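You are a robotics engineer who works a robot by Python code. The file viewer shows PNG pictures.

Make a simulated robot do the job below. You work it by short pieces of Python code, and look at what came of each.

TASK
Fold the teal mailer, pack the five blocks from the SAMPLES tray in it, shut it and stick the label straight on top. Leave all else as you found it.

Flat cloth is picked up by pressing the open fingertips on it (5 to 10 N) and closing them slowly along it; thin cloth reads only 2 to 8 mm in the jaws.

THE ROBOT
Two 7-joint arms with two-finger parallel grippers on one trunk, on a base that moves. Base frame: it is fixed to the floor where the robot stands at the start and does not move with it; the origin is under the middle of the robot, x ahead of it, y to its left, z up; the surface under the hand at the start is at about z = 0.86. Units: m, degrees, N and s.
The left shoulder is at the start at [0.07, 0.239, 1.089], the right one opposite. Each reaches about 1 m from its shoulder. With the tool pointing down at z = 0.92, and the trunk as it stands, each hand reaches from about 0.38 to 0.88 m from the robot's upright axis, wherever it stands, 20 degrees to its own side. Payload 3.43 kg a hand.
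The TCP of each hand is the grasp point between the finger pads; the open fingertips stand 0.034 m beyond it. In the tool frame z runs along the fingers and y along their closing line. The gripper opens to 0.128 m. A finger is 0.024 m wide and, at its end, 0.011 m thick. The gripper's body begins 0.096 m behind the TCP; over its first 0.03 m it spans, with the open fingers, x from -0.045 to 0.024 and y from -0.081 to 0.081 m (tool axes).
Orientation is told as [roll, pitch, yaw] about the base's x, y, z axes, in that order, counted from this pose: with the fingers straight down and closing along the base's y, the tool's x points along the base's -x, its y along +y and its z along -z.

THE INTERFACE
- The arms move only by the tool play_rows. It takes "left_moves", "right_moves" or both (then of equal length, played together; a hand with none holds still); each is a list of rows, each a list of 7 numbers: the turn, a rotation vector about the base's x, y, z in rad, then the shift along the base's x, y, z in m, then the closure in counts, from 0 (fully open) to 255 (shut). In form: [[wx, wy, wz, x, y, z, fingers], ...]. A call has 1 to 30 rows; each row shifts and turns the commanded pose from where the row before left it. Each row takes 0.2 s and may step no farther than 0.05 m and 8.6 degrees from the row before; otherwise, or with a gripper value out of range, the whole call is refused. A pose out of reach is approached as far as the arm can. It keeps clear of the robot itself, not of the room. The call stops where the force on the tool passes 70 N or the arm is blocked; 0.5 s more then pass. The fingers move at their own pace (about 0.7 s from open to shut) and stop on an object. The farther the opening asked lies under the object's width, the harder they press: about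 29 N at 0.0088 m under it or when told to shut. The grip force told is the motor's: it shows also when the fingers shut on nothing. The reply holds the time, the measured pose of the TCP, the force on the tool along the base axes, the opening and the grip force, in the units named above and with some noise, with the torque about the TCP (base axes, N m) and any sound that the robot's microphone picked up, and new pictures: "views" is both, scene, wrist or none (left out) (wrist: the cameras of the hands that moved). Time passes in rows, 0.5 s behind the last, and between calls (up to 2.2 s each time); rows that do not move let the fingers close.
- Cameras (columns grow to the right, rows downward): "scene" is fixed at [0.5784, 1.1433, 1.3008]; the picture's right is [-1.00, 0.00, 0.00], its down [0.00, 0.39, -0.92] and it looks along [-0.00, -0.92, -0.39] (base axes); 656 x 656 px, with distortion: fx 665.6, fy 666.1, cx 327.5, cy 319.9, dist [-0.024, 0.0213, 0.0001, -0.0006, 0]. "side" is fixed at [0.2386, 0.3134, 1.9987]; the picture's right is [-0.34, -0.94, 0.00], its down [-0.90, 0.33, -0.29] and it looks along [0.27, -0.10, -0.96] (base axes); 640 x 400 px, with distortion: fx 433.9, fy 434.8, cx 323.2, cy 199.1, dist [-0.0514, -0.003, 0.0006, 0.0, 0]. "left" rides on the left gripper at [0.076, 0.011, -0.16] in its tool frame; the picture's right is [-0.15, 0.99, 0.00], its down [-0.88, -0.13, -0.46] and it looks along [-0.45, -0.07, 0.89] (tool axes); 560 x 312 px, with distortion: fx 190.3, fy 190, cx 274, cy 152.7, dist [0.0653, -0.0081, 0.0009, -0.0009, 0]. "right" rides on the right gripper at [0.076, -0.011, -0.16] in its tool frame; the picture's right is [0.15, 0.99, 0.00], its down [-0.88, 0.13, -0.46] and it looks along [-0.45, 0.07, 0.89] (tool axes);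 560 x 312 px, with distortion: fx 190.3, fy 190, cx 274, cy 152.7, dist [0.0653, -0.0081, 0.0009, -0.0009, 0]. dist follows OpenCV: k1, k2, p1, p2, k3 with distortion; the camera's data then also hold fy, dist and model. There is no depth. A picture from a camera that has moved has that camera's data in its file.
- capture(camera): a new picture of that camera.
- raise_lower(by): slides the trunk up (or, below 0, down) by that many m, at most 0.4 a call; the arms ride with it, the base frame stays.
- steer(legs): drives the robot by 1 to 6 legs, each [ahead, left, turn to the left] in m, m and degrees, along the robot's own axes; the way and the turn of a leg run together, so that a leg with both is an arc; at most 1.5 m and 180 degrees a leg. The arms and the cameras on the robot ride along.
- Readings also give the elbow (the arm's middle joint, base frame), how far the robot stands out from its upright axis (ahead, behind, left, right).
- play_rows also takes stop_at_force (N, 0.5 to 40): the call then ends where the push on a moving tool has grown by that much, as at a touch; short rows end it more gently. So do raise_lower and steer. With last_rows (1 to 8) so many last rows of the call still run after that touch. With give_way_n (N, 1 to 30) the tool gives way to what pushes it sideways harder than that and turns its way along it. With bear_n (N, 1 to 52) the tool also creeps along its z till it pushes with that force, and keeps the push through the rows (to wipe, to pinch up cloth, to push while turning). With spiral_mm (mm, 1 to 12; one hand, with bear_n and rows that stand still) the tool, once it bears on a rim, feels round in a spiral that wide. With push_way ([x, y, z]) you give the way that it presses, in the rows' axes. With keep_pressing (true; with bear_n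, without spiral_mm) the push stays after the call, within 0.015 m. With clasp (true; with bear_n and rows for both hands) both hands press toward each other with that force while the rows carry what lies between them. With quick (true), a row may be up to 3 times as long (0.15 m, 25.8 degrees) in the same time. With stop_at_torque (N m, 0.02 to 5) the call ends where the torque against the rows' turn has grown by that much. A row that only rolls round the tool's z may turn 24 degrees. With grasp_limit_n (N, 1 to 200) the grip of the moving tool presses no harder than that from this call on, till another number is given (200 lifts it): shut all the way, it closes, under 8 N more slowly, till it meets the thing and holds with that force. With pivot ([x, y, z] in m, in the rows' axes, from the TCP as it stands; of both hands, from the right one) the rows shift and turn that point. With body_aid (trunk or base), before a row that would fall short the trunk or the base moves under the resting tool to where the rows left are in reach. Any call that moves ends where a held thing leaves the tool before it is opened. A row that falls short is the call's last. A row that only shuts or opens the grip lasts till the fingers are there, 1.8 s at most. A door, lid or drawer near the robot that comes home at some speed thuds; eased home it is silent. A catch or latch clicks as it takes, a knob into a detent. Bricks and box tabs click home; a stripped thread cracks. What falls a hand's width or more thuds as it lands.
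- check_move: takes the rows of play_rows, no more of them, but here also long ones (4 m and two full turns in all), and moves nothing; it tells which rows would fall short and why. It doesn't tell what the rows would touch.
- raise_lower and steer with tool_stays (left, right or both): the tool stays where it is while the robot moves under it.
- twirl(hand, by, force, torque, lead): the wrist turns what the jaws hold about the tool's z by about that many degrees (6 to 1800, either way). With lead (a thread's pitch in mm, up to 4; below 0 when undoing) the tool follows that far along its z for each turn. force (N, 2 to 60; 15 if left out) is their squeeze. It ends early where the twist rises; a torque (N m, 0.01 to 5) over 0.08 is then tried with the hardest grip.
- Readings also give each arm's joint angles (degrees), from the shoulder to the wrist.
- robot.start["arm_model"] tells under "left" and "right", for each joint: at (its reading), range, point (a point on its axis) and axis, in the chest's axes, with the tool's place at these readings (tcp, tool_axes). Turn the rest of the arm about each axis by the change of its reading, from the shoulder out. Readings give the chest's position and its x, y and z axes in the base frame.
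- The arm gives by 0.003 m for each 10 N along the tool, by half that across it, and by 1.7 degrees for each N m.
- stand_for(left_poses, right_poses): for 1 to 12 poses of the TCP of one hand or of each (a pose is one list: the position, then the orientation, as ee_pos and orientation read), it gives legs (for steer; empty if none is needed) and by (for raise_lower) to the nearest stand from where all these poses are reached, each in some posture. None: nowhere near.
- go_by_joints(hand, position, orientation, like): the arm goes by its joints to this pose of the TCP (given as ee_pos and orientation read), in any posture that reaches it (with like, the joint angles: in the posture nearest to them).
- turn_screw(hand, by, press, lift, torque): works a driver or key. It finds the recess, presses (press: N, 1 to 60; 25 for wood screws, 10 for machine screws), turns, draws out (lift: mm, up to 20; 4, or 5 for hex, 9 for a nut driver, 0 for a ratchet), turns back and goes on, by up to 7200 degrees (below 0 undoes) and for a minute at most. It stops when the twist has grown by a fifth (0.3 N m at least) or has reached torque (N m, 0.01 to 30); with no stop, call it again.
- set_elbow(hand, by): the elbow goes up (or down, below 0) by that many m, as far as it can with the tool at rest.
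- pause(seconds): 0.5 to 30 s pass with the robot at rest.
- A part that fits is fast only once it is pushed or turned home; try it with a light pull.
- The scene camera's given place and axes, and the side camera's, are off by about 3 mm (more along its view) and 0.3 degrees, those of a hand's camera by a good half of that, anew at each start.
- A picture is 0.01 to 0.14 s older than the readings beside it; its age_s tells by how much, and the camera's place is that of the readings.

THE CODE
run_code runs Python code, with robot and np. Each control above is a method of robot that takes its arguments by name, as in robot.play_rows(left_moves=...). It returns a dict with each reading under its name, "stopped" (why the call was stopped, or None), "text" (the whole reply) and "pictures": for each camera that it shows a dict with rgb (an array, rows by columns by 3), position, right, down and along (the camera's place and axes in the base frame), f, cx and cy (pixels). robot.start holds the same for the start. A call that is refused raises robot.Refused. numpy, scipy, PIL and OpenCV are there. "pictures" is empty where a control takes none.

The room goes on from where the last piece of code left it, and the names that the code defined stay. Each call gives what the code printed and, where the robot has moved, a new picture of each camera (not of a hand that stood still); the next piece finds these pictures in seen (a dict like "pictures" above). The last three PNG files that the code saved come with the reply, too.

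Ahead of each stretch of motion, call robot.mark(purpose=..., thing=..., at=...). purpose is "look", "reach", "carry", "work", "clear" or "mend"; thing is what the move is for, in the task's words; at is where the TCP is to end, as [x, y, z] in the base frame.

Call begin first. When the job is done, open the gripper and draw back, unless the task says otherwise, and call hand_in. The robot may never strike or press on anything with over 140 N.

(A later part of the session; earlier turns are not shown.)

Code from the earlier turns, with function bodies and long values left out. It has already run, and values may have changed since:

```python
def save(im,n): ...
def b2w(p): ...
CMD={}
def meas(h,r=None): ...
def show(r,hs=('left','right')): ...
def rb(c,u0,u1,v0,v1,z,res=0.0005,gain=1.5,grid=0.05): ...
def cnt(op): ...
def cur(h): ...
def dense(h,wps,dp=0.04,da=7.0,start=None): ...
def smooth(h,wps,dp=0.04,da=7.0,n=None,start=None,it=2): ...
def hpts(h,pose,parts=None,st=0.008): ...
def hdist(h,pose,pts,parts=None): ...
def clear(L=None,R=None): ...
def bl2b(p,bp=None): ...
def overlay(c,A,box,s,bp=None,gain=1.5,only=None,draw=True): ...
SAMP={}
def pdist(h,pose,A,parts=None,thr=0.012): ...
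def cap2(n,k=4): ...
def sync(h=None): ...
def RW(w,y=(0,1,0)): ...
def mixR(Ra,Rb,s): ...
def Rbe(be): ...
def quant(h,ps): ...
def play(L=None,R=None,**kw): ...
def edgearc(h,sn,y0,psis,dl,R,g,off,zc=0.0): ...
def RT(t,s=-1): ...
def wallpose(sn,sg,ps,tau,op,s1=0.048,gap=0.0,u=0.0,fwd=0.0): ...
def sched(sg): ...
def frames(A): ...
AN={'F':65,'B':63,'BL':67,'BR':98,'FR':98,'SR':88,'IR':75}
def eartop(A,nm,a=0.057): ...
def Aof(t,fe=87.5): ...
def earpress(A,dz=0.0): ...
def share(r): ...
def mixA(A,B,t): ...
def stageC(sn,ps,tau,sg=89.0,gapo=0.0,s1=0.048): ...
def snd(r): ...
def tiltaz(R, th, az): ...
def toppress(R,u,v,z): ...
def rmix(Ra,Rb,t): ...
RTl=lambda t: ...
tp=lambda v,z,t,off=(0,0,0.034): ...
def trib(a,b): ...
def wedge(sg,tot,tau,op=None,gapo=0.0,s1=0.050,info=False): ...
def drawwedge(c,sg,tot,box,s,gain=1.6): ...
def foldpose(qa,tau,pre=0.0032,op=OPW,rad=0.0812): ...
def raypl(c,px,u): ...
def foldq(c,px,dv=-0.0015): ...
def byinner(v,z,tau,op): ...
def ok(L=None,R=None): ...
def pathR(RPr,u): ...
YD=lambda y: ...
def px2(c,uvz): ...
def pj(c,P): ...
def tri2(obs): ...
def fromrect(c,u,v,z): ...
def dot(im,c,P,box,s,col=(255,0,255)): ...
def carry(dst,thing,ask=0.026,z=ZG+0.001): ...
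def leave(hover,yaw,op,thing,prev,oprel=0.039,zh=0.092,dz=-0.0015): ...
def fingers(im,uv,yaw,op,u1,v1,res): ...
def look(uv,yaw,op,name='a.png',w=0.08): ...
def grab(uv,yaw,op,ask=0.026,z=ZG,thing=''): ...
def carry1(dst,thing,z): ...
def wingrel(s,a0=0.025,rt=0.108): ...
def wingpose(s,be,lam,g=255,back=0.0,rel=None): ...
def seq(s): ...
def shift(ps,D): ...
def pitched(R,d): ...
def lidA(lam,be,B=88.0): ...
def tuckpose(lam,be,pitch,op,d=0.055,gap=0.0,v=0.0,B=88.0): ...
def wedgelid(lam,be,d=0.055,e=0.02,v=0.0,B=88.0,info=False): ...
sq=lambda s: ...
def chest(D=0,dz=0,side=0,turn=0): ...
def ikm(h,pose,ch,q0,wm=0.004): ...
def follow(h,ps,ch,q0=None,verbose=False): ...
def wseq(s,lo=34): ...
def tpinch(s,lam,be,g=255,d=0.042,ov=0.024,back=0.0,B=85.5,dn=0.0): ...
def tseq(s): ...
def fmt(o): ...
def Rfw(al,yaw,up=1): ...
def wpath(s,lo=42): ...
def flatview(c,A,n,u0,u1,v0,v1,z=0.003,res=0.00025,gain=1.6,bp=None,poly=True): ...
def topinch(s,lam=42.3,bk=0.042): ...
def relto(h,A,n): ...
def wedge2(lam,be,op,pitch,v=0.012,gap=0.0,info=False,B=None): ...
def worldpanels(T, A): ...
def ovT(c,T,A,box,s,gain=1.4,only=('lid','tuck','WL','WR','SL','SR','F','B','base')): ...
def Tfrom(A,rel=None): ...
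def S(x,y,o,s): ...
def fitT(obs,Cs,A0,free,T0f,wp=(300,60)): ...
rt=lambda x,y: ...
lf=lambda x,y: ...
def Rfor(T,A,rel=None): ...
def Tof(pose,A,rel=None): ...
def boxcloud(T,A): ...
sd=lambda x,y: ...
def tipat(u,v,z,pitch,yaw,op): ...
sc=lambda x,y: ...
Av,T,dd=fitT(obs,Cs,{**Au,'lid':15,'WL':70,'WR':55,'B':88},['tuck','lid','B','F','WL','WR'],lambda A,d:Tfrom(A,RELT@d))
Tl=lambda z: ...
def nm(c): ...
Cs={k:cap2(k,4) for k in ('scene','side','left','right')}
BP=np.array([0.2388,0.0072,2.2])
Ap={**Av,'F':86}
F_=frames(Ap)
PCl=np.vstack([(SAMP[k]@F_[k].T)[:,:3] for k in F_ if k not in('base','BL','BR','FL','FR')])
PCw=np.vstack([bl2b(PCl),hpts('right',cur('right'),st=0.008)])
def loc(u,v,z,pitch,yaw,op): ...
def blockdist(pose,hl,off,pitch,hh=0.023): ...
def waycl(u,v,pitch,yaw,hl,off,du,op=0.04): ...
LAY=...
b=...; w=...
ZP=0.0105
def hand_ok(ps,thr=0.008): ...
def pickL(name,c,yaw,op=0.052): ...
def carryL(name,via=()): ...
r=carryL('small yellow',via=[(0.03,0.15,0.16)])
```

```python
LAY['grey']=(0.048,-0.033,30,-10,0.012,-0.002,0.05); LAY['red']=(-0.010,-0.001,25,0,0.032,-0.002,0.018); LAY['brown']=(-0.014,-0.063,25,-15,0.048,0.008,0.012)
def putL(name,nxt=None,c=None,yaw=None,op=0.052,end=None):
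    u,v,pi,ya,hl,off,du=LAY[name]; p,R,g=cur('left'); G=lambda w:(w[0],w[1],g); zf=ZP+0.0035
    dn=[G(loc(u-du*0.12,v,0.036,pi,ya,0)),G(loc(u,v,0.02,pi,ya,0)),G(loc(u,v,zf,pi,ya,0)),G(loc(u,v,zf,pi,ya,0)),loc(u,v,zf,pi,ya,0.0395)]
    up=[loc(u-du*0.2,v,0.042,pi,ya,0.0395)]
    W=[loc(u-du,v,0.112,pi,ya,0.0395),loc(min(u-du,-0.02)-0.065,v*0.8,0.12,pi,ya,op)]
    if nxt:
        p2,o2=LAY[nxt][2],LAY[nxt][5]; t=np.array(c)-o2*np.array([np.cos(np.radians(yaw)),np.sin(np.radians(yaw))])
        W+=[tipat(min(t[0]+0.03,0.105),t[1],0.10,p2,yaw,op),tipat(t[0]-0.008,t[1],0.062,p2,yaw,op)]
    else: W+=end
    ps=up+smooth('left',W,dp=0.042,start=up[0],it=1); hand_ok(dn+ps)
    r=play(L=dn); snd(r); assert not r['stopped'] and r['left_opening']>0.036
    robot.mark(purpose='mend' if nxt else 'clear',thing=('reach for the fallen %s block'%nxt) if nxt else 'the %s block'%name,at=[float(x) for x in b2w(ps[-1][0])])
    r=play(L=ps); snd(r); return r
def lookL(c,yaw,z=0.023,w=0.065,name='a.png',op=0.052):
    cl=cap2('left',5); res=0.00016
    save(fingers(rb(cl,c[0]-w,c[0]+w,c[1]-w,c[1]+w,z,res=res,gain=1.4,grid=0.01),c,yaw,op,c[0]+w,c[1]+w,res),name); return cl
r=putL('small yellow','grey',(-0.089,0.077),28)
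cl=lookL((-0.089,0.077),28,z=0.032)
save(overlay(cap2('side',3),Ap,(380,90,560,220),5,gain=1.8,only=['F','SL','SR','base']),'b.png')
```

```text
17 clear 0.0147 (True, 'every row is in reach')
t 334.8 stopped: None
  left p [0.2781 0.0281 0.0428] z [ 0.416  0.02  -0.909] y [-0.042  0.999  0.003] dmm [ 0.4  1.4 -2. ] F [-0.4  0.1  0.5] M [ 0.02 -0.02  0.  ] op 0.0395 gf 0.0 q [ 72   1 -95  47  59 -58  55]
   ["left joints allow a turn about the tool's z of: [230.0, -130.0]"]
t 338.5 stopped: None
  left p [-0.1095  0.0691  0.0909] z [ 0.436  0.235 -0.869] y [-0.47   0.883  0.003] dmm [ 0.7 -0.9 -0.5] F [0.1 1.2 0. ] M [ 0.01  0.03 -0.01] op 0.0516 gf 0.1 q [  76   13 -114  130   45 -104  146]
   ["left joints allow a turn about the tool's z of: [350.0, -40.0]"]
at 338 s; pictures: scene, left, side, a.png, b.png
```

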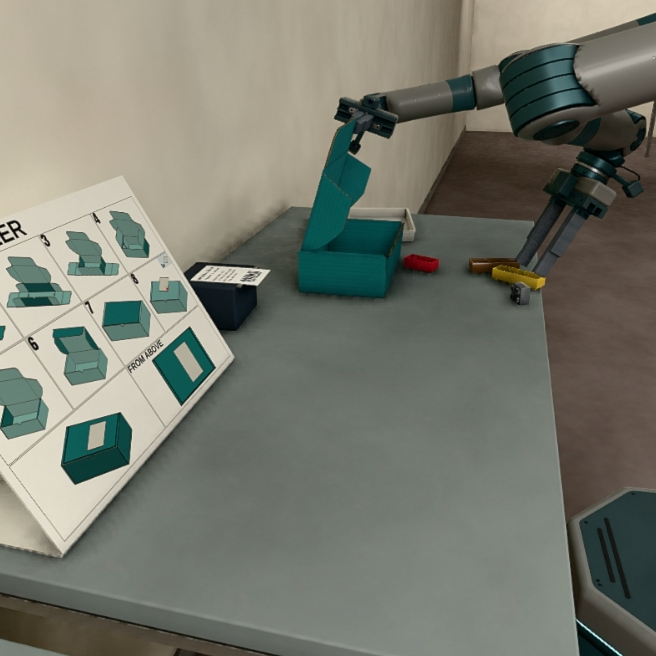

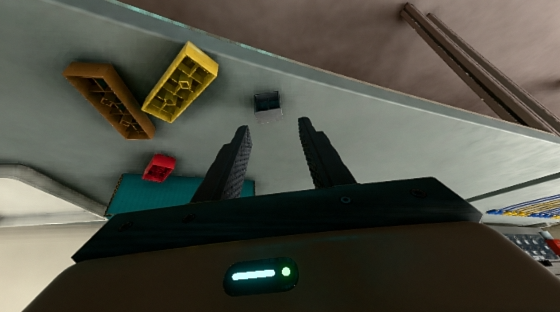

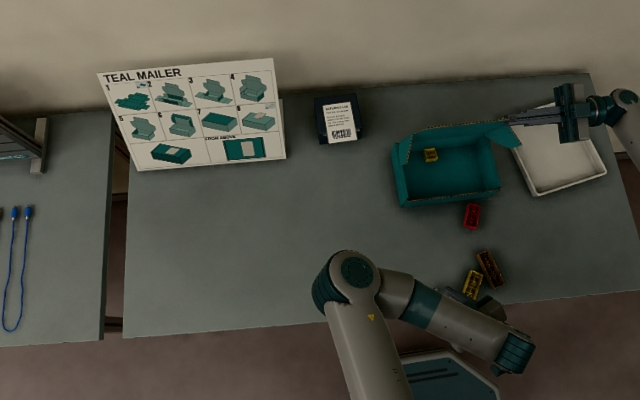

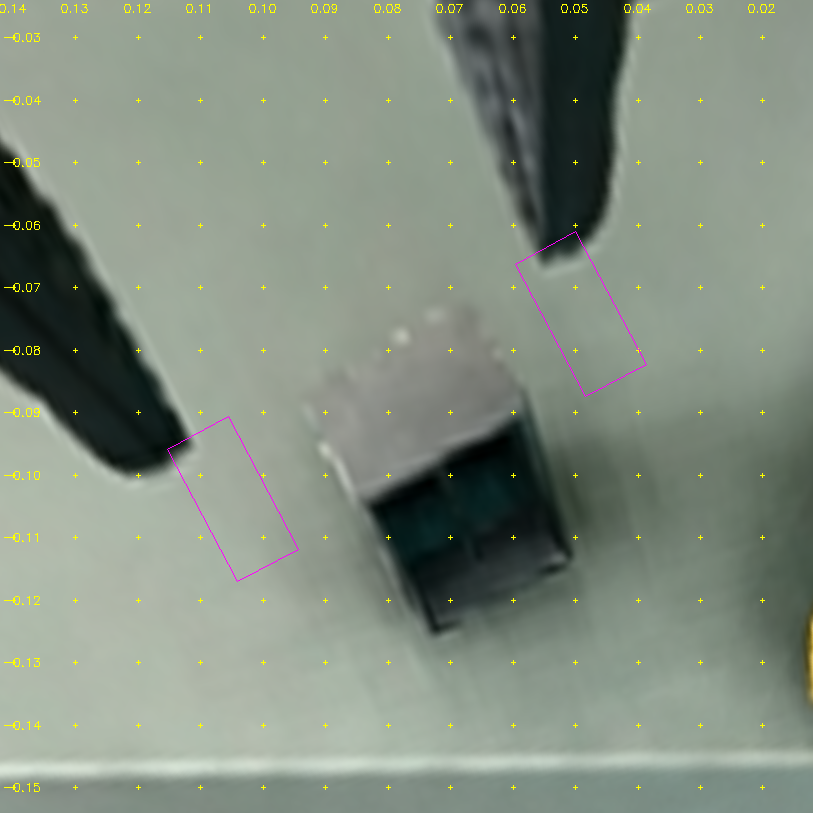

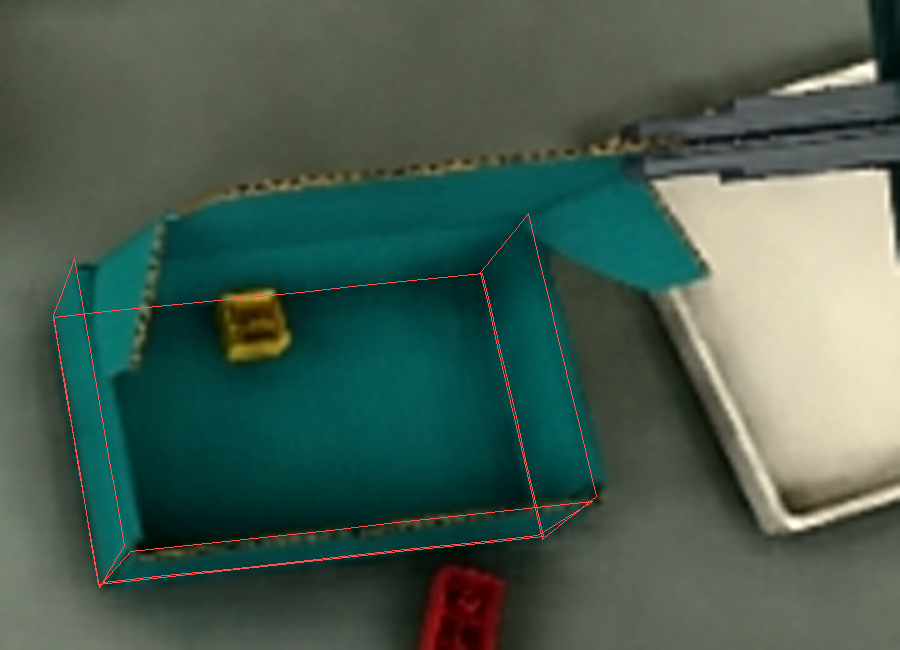

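```python
save(rb(cl,-0.15,0.04,-0.13,0.04,0.023,res=0.00022,gain=1.5,grid=0.01),'c.png')
r=pickL('grey',(-0.088,0.0758),29)
r=carryL('grey')
r=putL('grey','red',(0.110,-0.059),-21)
cl=lookL((0.110,-0.059),-21)
save(rb(cap2('side',3),0.14,0.34,-0.14,0.15,0.026,res=0.0003,gain=1.8,grid=0.02),'b.png')
```

```text
t 340.2 stopped: None
  left p [-0.1014  0.069   0.0415] z [ 0.438  0.244 -0.865] y [-0.486  0.874 -0.   ] dmm [-0.3  0.5  1.6] F [0.2 0.6 0. ] M [-0.01  0.03  0.05] op 0.0316 gf 16.3 q [  72   13 -118  124   40 -100  146]
   ["left joints allow a turn about the tool's z of: [340.0, -50.0]"]
12 clear 0.0278 (True, 'every row is in reach')
block 0.031
t 343.3 stopped: None
  left p [ 0.2514 -0.0203  0.095 ] z [ 0.495 -0.07  -0.866] y [ 0.134  0.991 -0.003] dmm [2.7 2.1 0.6] F [ 0.4 -0.3 -0.1] M [ 0.01 -0.02  0.  ] op 0.0316 gf 16.3 q [  82    4 -110   65   62  -52   66]
   ["left joints allow a turn about the tool's z of: [240.0, -160.0]"]
13 clear 0.0162 (True, 'every row is in reach')
t 345.8 stopped: None
  left p [ 0.2701 -0.0209  0.0434] z [ 0.494 -0.066 -0.867] y [ 0.132  0.991 -0.   ] dmm [-1.1  0.8 -0. ] F [-0.6 -0.3  0. ] M [ 0.01 -0.03  0.01] op 0.0393 gf 0.1 q [  77    0 -109   54   63  -48   59]
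   ["left joints allow a turn about the tool's z of: [230.0, -160.0]"]
t 348.6 stopped: None
  left p [ 0.0882 -0.0555  0.0912] z [ 0.397 -0.15  -0.906] y [0.358 0.934 0.002] dmm [-2.3 -0.9 -1.6] F [0.  0.  0.2] M [-0.03 -0.03 -0.01] op 0.0517 gf 0.1 q [  85    9 -113   96   55  -59   77]
   ["left joints allow a turn about the tool's z of: [270.0, -160.0]"]
at 349 s; pictures: scene, left, side, c.png, a.png, b.png
```

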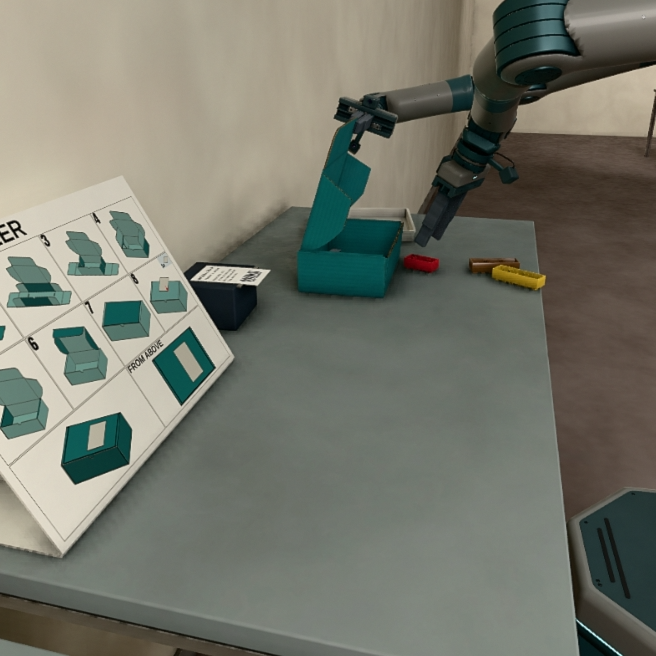

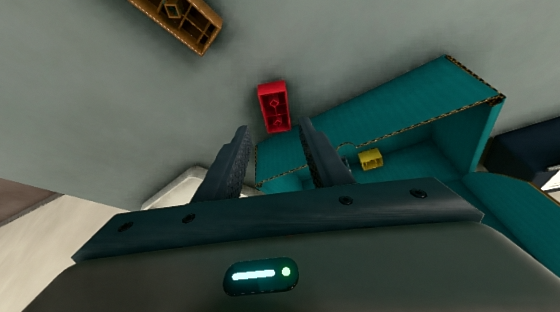

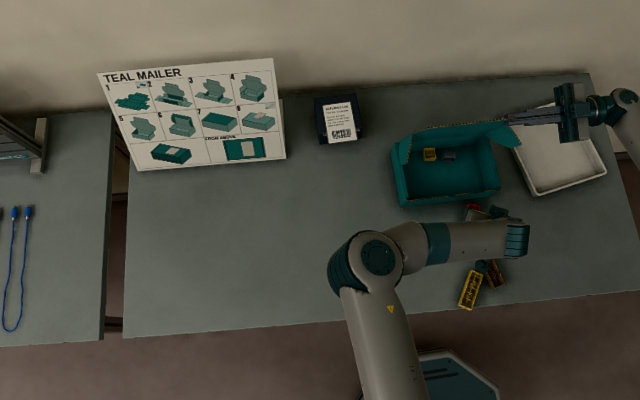

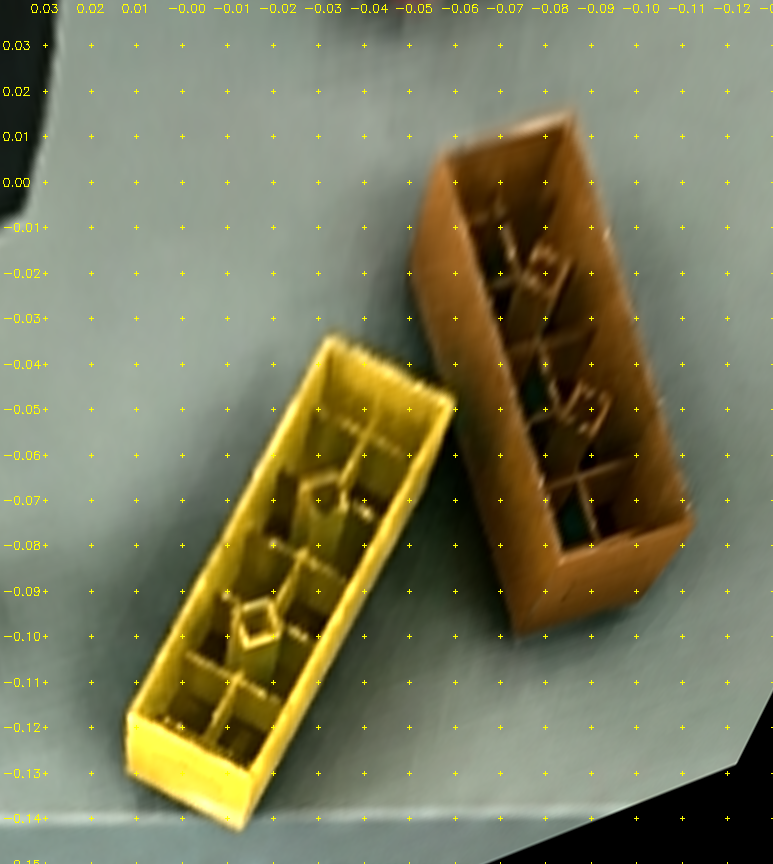

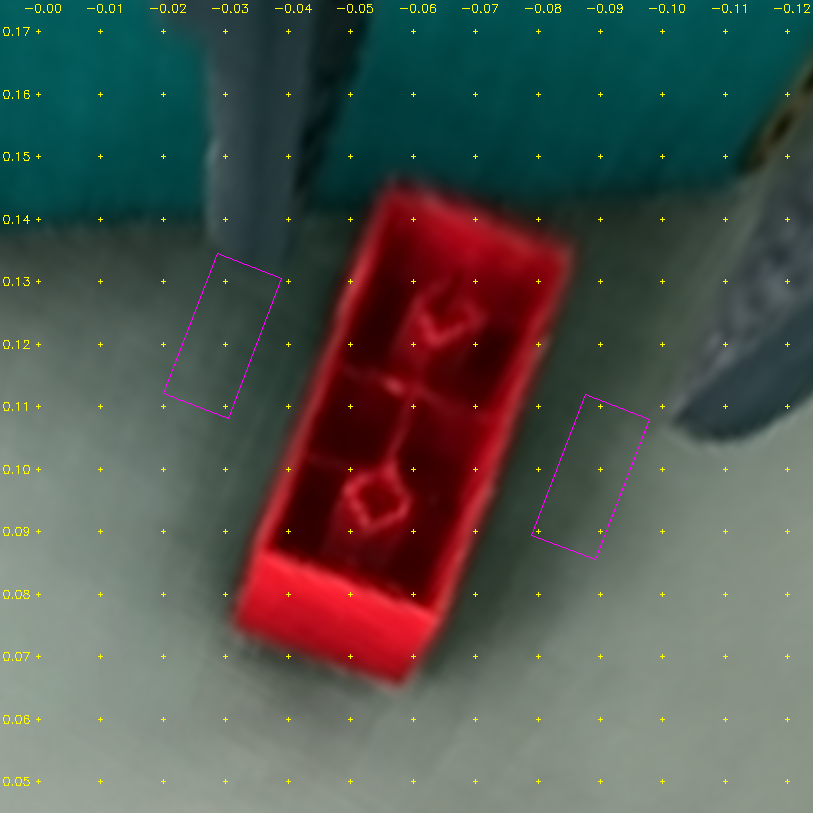

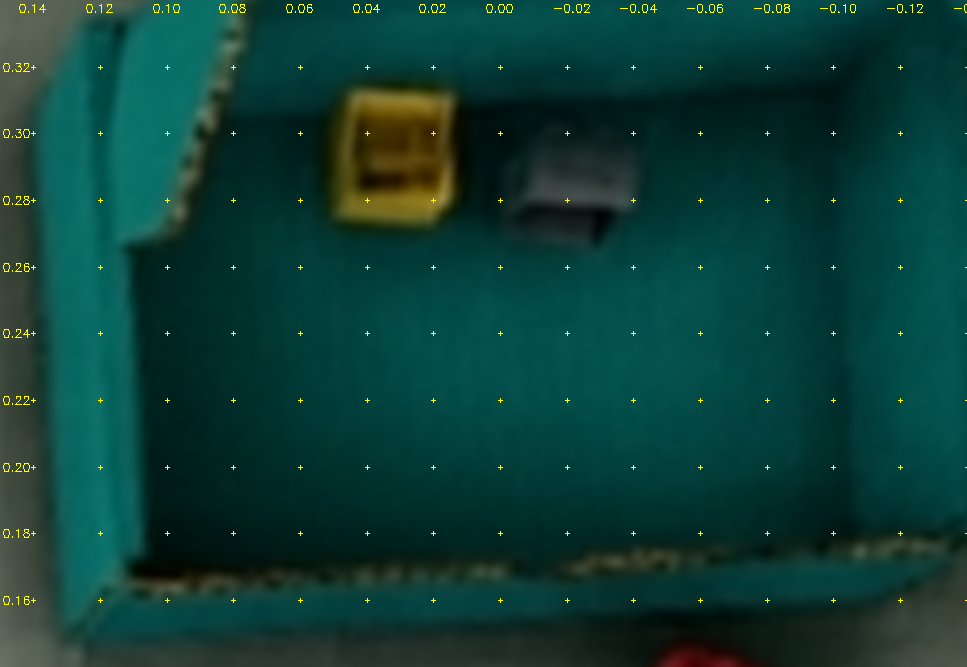

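```python
def carryL(name,via=(),back=0.0):
    u,v,pi,ya,hl,off,du=LAY[name]; p,R,g=cur('left'); G=lambda w:(w[0],w[1],g)
    ent=G(loc(u-du,v,0.112,pi,ya,0)); pre=G(loc(min(u-du,-0.02)-0.06-0.4*hl,v*0.8,0.122,pi,ya,0)); mid=G(loc(u-du*0.45,v,0.065,pi,ya,0))
    f=[(p+[-back*0.4,0,0.025],R,g)]
    ps=f+smooth('left',[(p+[-back,0,0.085],R,g)]+[(np.array(w),rmix(R,ent[1],0.6),g) for w in via]+[pre,ent,mid],dp=0.042,start=f[0],it=1)
    fine=dense('left',ps,dp=0.01)
    hand_ok(ps); bd=min(blockdist(w,hl,off,pi) for w in fine); print('block',round(bd,4)); assert bd>0.006
    robot.mark(purpose='mend',thing='put the %s block back in the mailer'%name,at=[float(x) for x in b2w(loc(u,v,0.0145,pi,ya,0)[0])])
    r=play(L=ps); snd(r); CMD['left']=meas('left'); return r
r=pickL('red',(0.1113,-0.060),-19.7)
r=carryL('red',back=0.008)
r=putL('red','long yellow',(-0.0822,-0.0239),-28.3)
cl=lookL((-0.0936,-0.0177),-28.3,w=0.075)
save(rb(cap2('side',3),0.14,0.34,-0.14,0.15,0.026,res=0.0003,gain=1.8,grid=0.02),'b.png')
```

```text
t 350.5 stopped: None
  left p [ 0.1017 -0.055   0.0398] z [ 0.396 -0.138 -0.908] y [0.336 0.942 0.003] dmm [ 2.   0.8 -1.5] F [-0.6 -0.4 -1.3] M [-0.01 -0.    0.  ] op 0.0313 gf 15.9 q [  81    7 -114   89   53  -56   76]
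   ["left joints allow a turn about the tool's z of: [270.0, -160.0]"]
8 clear 0.0301 (True, 'every row is in reach')
block 0.0128
t 352.9 stopped: None
  left p [0.2074 0.0063 0.0963] z [ 0.421  0.016 -0.907] y [-0.038  0.999  0.   ] dmm [1.  1.4 0.5] F [-0.3  0.1 -0.5] M [-0.01 -0.02  0.02] op 0.0313 gf 16.2 q [  84    7 -110   74   64  -61   78]
   ["left joints allow a turn about the tool's z of: [250.0, -150.0]"]
16 clear 0.0275 (True, 'every row is in reach')
t 354.5 stopped: None
  left p [0.2153 0.005  0.0456] z [ 0.419  0.018 -0.908] y [-0.036  0.999  0.003] dmm [ 0.8 -0.2  0.8] F [ 1.  -0.2  0.7] M [-0.01  0.01 -0.02] op 0.0394 gf 0.1 q [  79    5 -110   67   62  -58   75]
   ["left joints allow a turn about the tool's z of: [250.0, -150.0]"]
t 357.3 stopped: None
  left p [-0.1157 -0.0116  0.092 ] z [ 0.402 -0.215 -0.89 ] y [0.471 0.882 0.   ] dmm [-0.5 -1.2 -0.3] F [ 0.3  0.3 -0.8] M [ 0.02 -0.    0.  ] op 0.052 gf 0.0 q [  82   15 -119  133   34  -76   99]
   ["left joints allow a turn about the tool's z of: [310.0, -170.0]"]
at 357 s; pictures: scene, left, side, a.png, b.png
```

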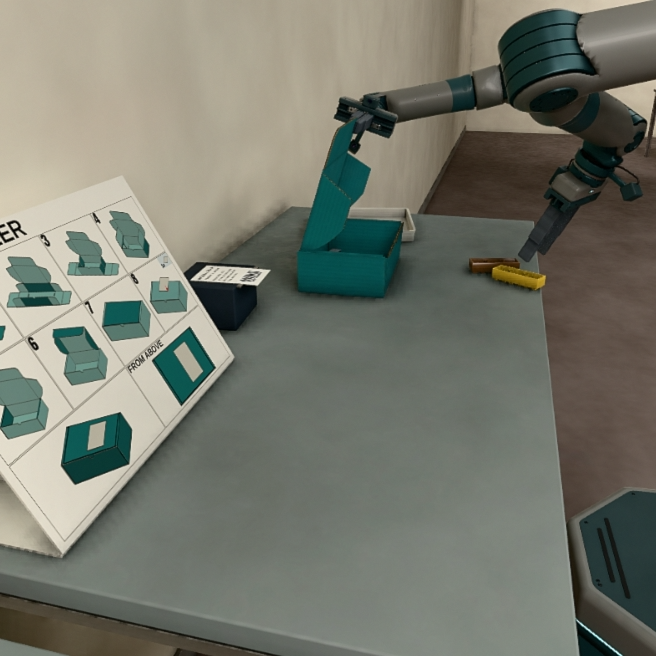

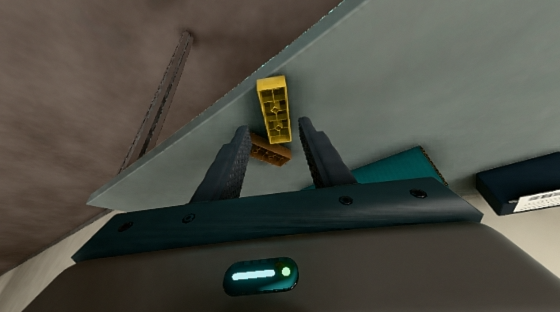

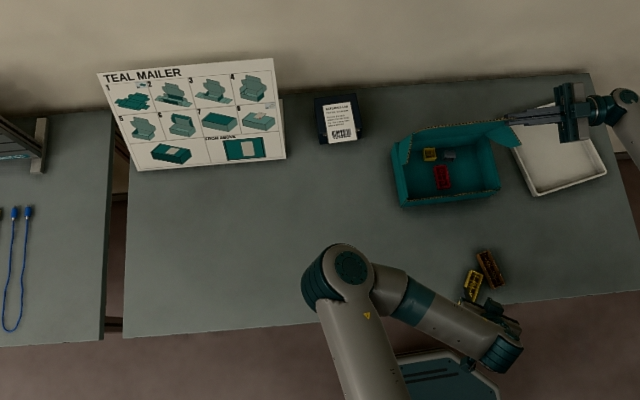

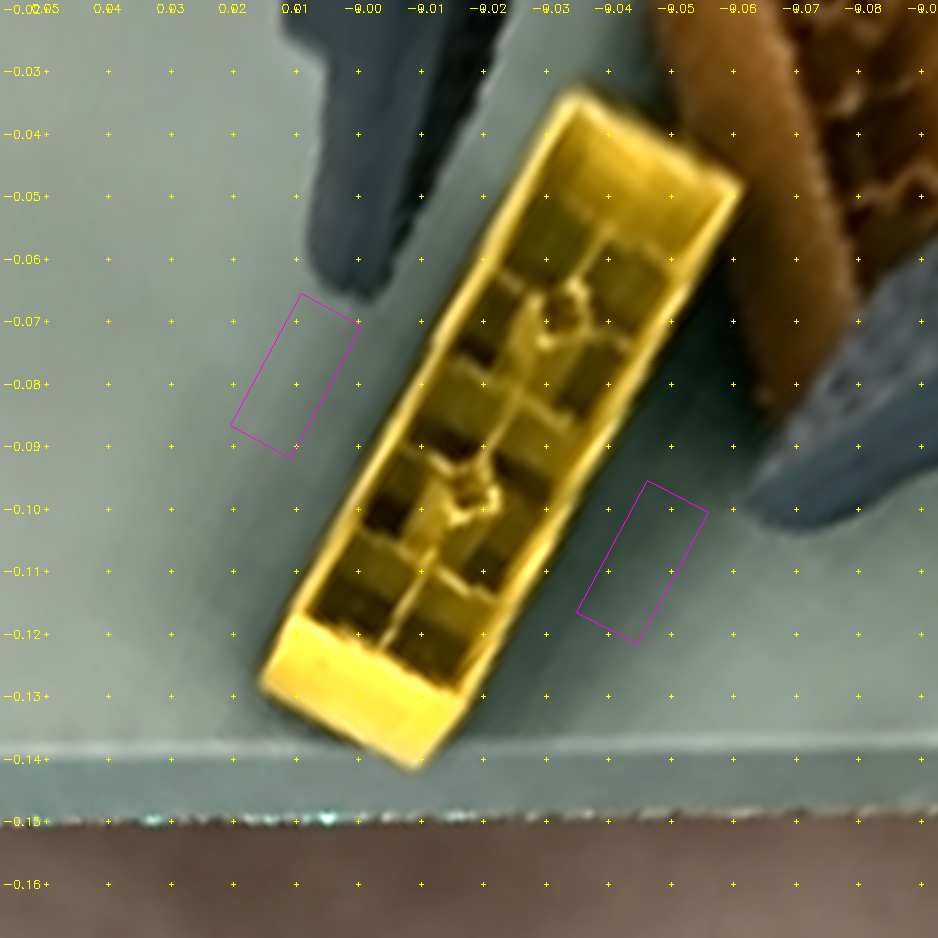

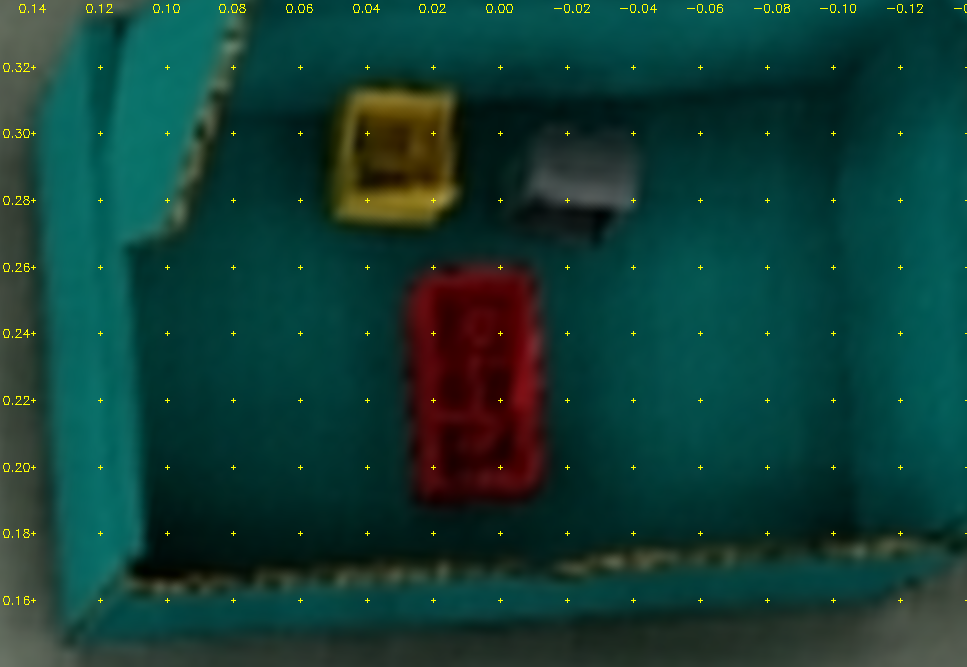

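```python
r=pickL('long yellow',(-0.0815,-0.0253),-28.3)
r=carryL('long yellow')
r=putL('long yellow','brown',(-0.034,-0.0848),16.3)
cl=lookL((-0.0417,-0.087),16.3,w=0.075)
save(rb(cap2('side',3),0.14,0.34,-0.14,0.15,0.026,res=0.0003,gain=1.8,grid=0.02),'b.png')
```

```text
t 359.0 stopped: None
  left p [-0.1055 -0.0105  0.0401] z [ 0.398 -0.213 -0.893] y [0.477 0.879 0.003] dmm [ 1.1  1.4 -0.7] F [ 0.1  0.2 -0.1] M [ 0.03  0.02 -0.01] op 0.0311 gf 17.5 q [  78   15 -122  127   29  -72   97]
   ["left joints allow a turn about the tool's z of: [300.0, -170.0]"]
11 clear 0.0329 (True, 'every row is in reach')
block 0.0209
t 361.8 stopped: None
  left p [0.201  0.0589 0.0949] z [ 0.447  0.097 -0.889] y [-0.211  0.977 -0.   ] dmm [ 0.1 -0.2 -0.4] F [-0.2  0.5 -0.1] M [-0.01  0.02  0.  ] op 0.0314 gf 17.0 q [  84   12 -109   80   58  -65   89]
   ["left joints allow a turn about the tool's z of: [270.0, -140.0]"]
16 clear 0.0156 (True, 'every row is in reach')
t 363.1 stopped: None
  left p [0.2089 0.058  0.0447] z [ 0.436  0.096 -0.895] y [-0.212  0.977  0.002] dmm [ 1.3 -1.4  0.4] F [-0.2  0.4 -1.2] M [ 0.01  0.01 -0.03] op 0.039 gf 0.1 q [  79   10 -109   73   56  -62   87]
   ["left joints allow a turn about the tool's z of: [270.0, -140.0]"]
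t 365.9 stopped: None
  left p [-0.0609 -0.0923  0.0929] z [ 0.406  0.118 -0.906] y [-0.276  0.961  0.002] dmm [ 2.5 -1.2  0.1] F [ 0.2 -0.2 -0.8] M [ 0.03  0.02 -0.05] op 0.052 gf 0.1 q [  80   -4 -110  109   54  -91  131]
   ["left joints allow a turn about the tool's z of: [320.0, -70.0]"]
at 366 s; pictures: scene, left, side, a.png, b.png
```

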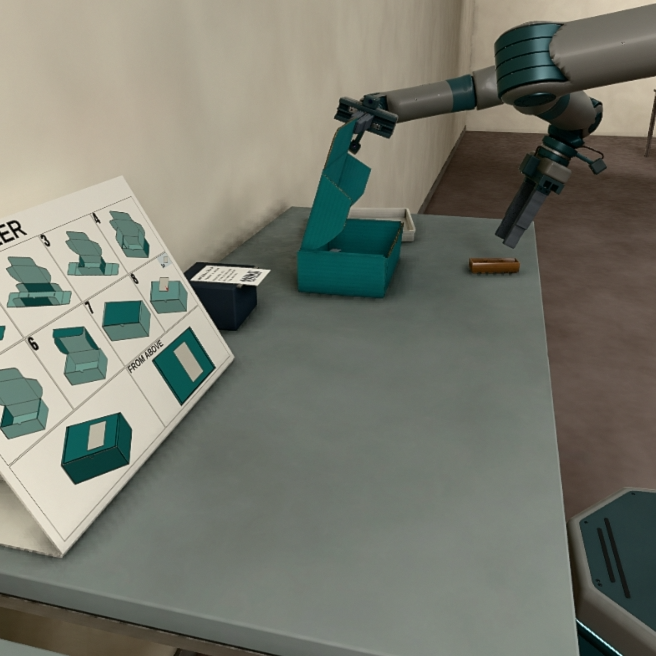

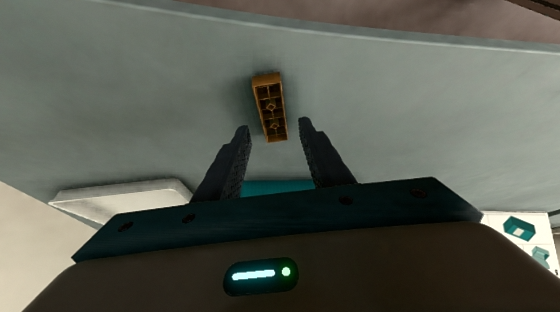

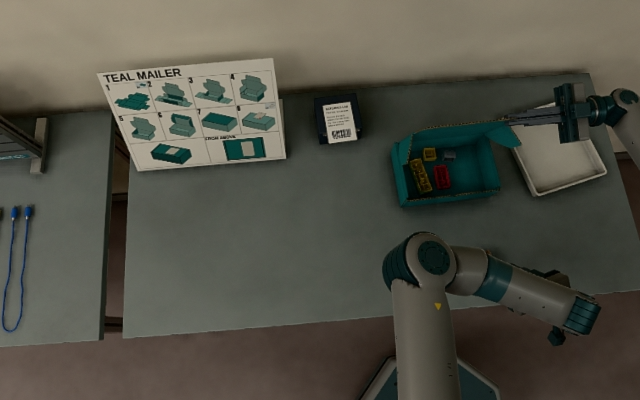

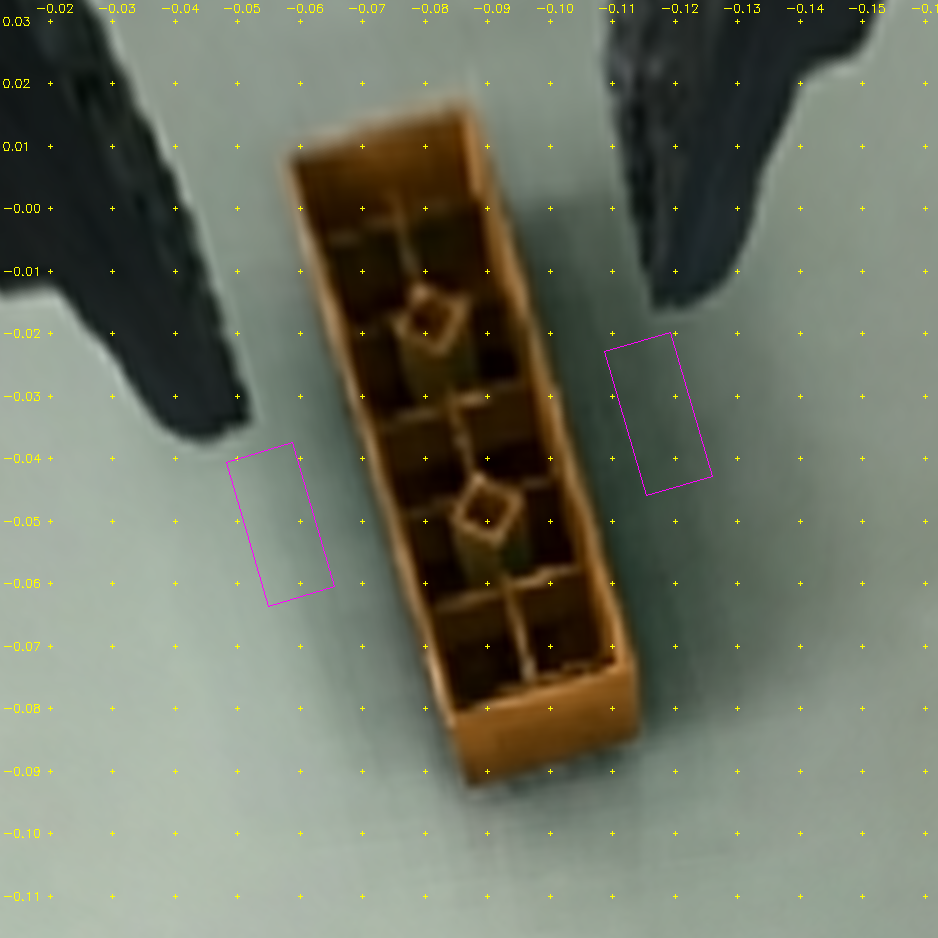

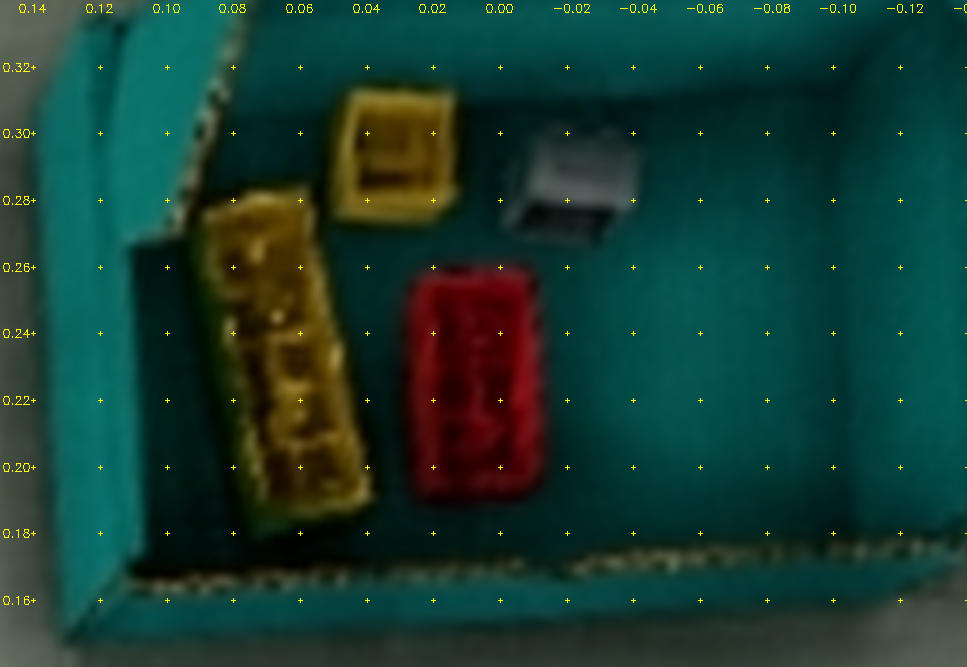

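```python
AN['B']=90.0; AN['F']=86.0; LAM1=73.3
r=pickL('brown',(-0.032,-0.0857),16.1)
r=carryL('brown')
wpre=wingpose(1,76,LAM1,g=cnt(0.03),back=0.055)
end=[(wpre[0]+[-0.085,-0.02,-0.05],rmix(cur('left')[1],wpre[1],0.7),cnt(0.03)),(wpre[0]+[-0.035,0,-0.008],wpre[1],cnt(0.03)),wpre]
print(wpre[0].round(3),wpre[1].round(2),hdist('left',wpre,PCw))
r=putL('brown',end=end)
Cs={k:cap2(k,4) for k in ('scene','side','left','right')}
save(np.vstack([overlay(Cs[k],Ap,(0,0,560,312),2,only=['lid','tuck','WL','WR','SL','SR','F']) for k in ('left','right')]),'a.png')
save(overlay(Cs['scene'],Ap,(270,80,480,340),4,only=['lid','tuck','WL','WR','SL','SR','F']),'b.png')
```

```text
t 367.7 stopped: None
  left p [-0.0556 -0.0916  0.0427] z [ 0.402  0.118 -0.908] y [-0.275  0.961  0.003] dmm [-2.1  0.3  1.4] F [-0.3  1.1 -0.5] M [0.   0.   0.03] op 0.0314 gf 17.5 q [  76   -4 -114  104   50  -87  130]
   ["left joints allow a turn about the tool's z of: [320.0, -100.0]"]
10 clear 0.0296 (True, 'every row is in reach')
block 0.018
t 370.3 stopped: None
  left p [ 0.2062 -0.0515  0.0949] z [ 0.41  -0.096 -0.907] y [ 0.221  0.975 -0.003] dmm [-1.6  1.8 -0.9] F [-0.6  0.3  0.1] M [-0.04  0.04 -0.03] op 0.0314 gf 16.9 q [  83    3 -108   71   66  -56   62]
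   ["left joints allow a turn about the tool's z of: [230.0, -160.0]"]
[0.233 0.128 0.261] [[-0.94  0.19  0.29]
 [ 0.21  0.98  0.01]
 [-0.28  0.07 -0.96]] (0.0144, 'fin-')
16 clear 0.0144 (True, 'every row is in reach')
t 372.0 stopped: None
  left p [ 0.2138 -0.0534  0.0445] z [ 0.409 -0.095 -0.908] y [ 0.222  0.975 -0.002] dmm [ 0.6 -0.3 -0.3] F [ 0.5  0.2 -0.6] M [-0.    0.01 -0.03] op 0.0394 gf 0.0 q [  79    1 -110   63   65  -52   60]
   ["left joints allow a turn about the tool's z of: [230.0, -160.0]"]
t 374.8 stopped: None
  left p [0.2331 0.1273 0.2645] z [ 0.284  0.01  -0.959] y [0.194 0.979 0.067] dmm [-0.2 -0.3  3.3] F [0.7 0.3 0.3] M [-0.02 -0.01 -0.04] op 0.0296 gf 0.0 q [  98   19 -105   74   87  -71   40]
   ["left joints allow a turn about the tool's z of: [210.0, -130.0]"]
at 375 s; pictures: scene, left, side, a.png, b.png
```

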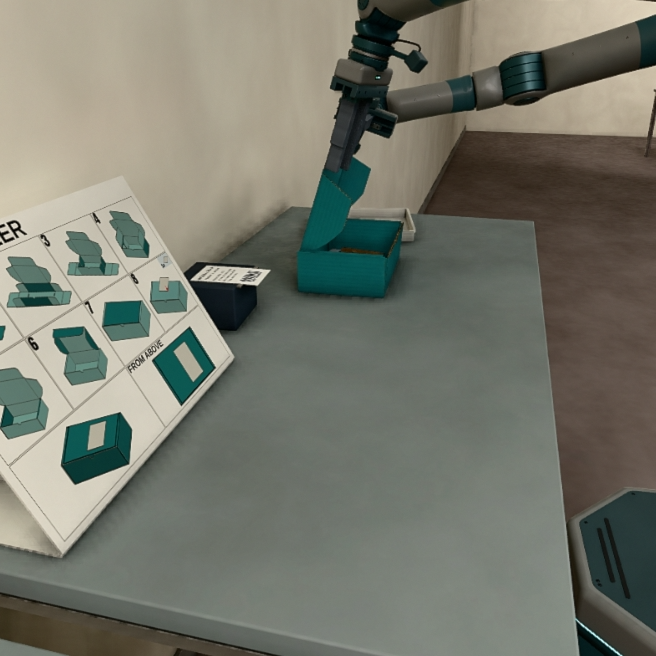

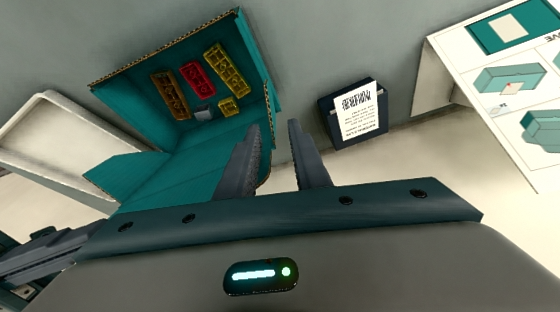

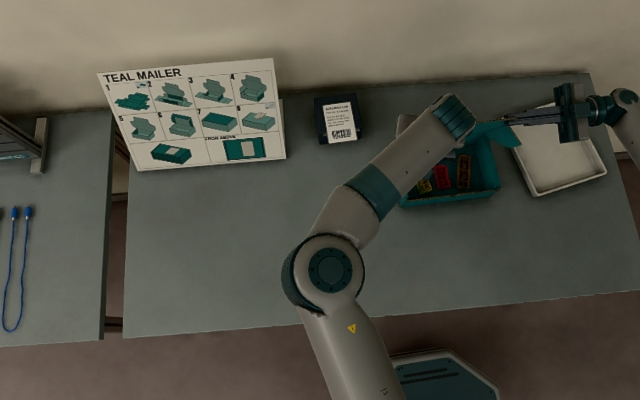

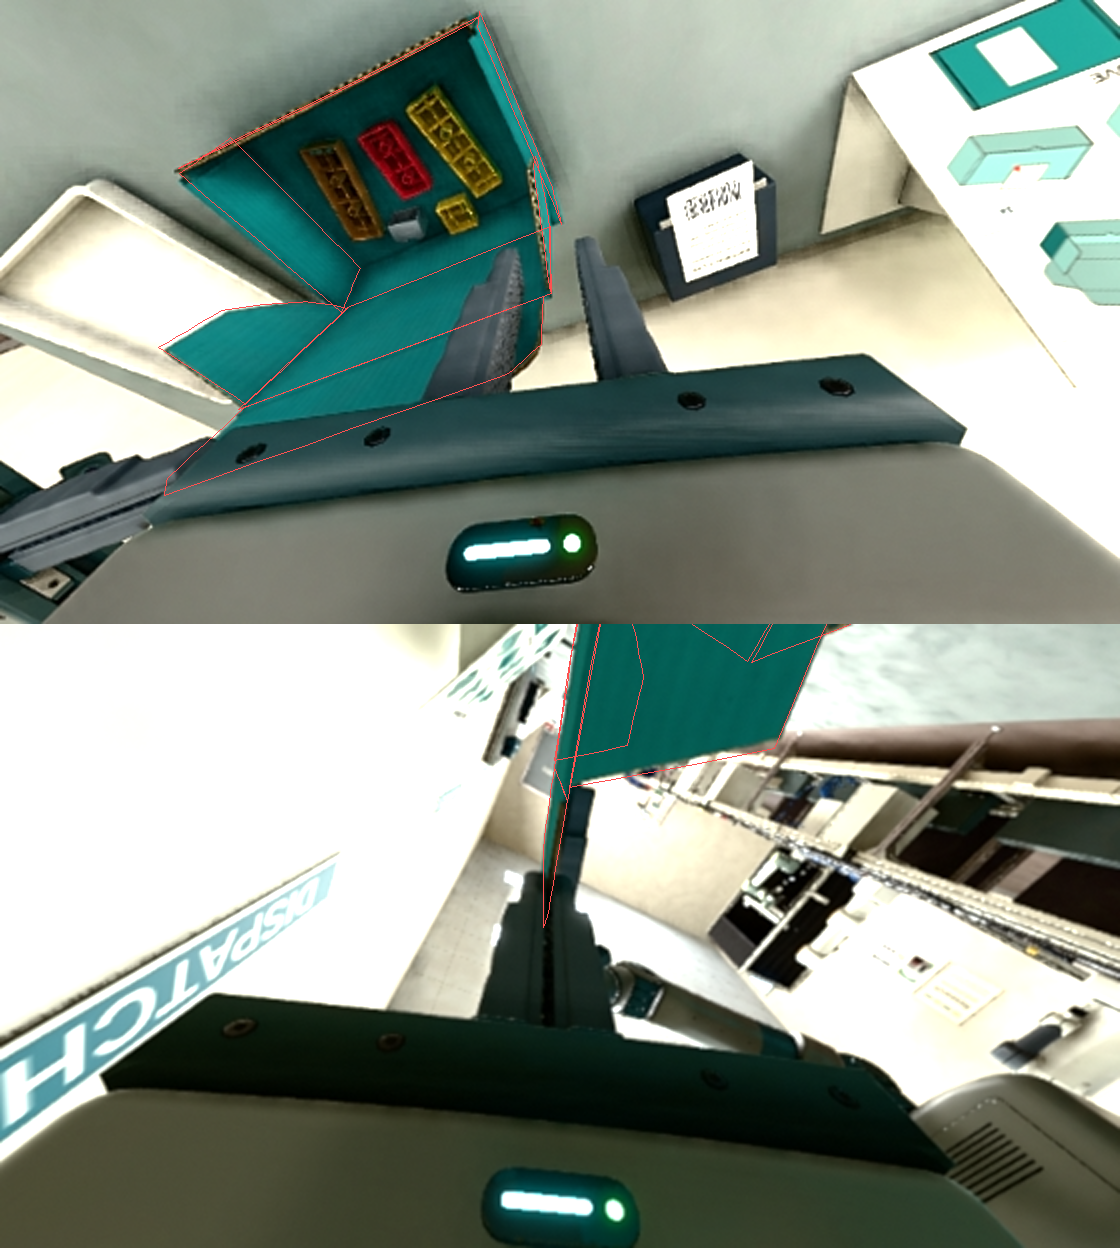

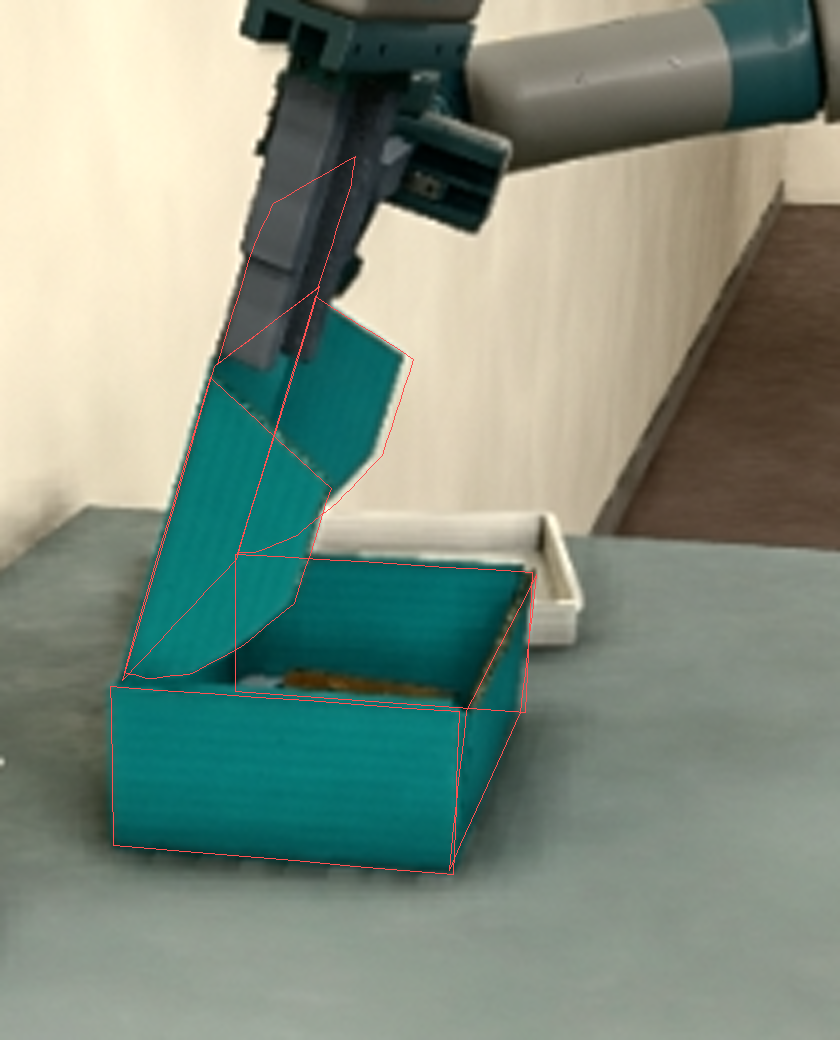

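```python
BP=np.array([0.2400,0.0072,2.35]); BB=90.0
A0=lambda lam,wl,wr,be=1.0,B=None:{**AN,'B':B or BB,'lid':180-(B or BB)-lam,'tuck':be,'WL':wl,'WR':wr}
LAM1=73.3; WL1,WR1=76,49.5
CMD['left']=meas('left'); sync('right')
p,R,g=cur('right'); g3=cnt(0.03)
wpreR=wingpose(-1,WR1,LAM1,g=g3,back=0.055)
Q0=(p,R,g3); Q1=(p-R[:,2]*0.045,R,g3); Q2=(wpreR[0]+[-0.01,-0.045,0.005],rmix(R,wpreR[1],0.85),g3)
Rp=[Q0]+smooth('right',[Q1,Q2,wpreR],dp=0.03,da=8,it=1,start=Q0)
print(len(Rp),[pdist('right',x,A0(LAM1,WL1,WR1),thr=0.008) for x in Rp])
def wpath2(s,b0,lo=42):
    ps=[wingpose(s,b,LAM1) for b in np.linspace(b0,97,8)[1:]]
    return ps+[wingpose(s,float(np.interp(l,[lo,52],[91,97])),l) for l in np.linspace(LAM1,lo,7)[1:]]
RR=Rp+[wingpose(-1,WR1,LAM1)]+wpath2(-1,WR1); LL=[wingpose(1,WL1,LAM1)]*(len(Rp)+1)+wpath2(1,WL1)
print(ok(LL,RR)); clear(LL,RR)
o=follow('right',RR,chest()); print(fmt(o),o[-1][0].round(0))
print(ok(R=Rp))
```

```text
21 [{}, {}, {}, {}, {}, {}, {}, {}, {}, {}, {}, {}, {}, {}, {}, {}, {}, {}, {}, {}, {}]
(False, 'right hand would fall short: row 3, 4, 5, 6, 7, 8, 9, 10, 11, 12, 13, 14, 15, 16, 17, 18, 19, 20, 21, 22 (row 3: the arm is stretched; short by 0.009 m and 3.0 degrees; another posture of the arm reaches the last pose; with body_aid the robot looks for a place from which the rows are in reach)')
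hand-hand (0.0558, 'body') row 28 lowest body {'left': np.float64(0.185), 'right': np.float64(0.183)}
[(23, 4), (16, 4), 'X', 'X', 'X', 'X', 'X', 'X', 'X', 'X', 'X', 'X', (18, 6), (25, 6), (30, 6), (35, 3), (33, 3), (31, 3), (30, 3), (28, 3), (25, 3), (25, 3), (24, 3), (24, 3), (24, 3), (23, 3), (23, 3), (23, 3), (23, 3), (20, 3), (19, 3), (18, 3), (19, 3), (19, 3), (13, 5)] [  97.   24. -129.  104. -150.   60.  115.]
(False, 'right hand would fall short: row 3, 4, 5, 6, 7, 8, 9, 10, 11, 12, 13, 14, 15, 16, 17, 18, 19, 20, 21 (row 3: the arm is stretched; short by 0.009 m and 3.0 degrees; another posture of the arm reaches the last pose; with body_aid the robot looks for a place from which the rows are in reach)')
at 375 s; pictures: scene, side
```

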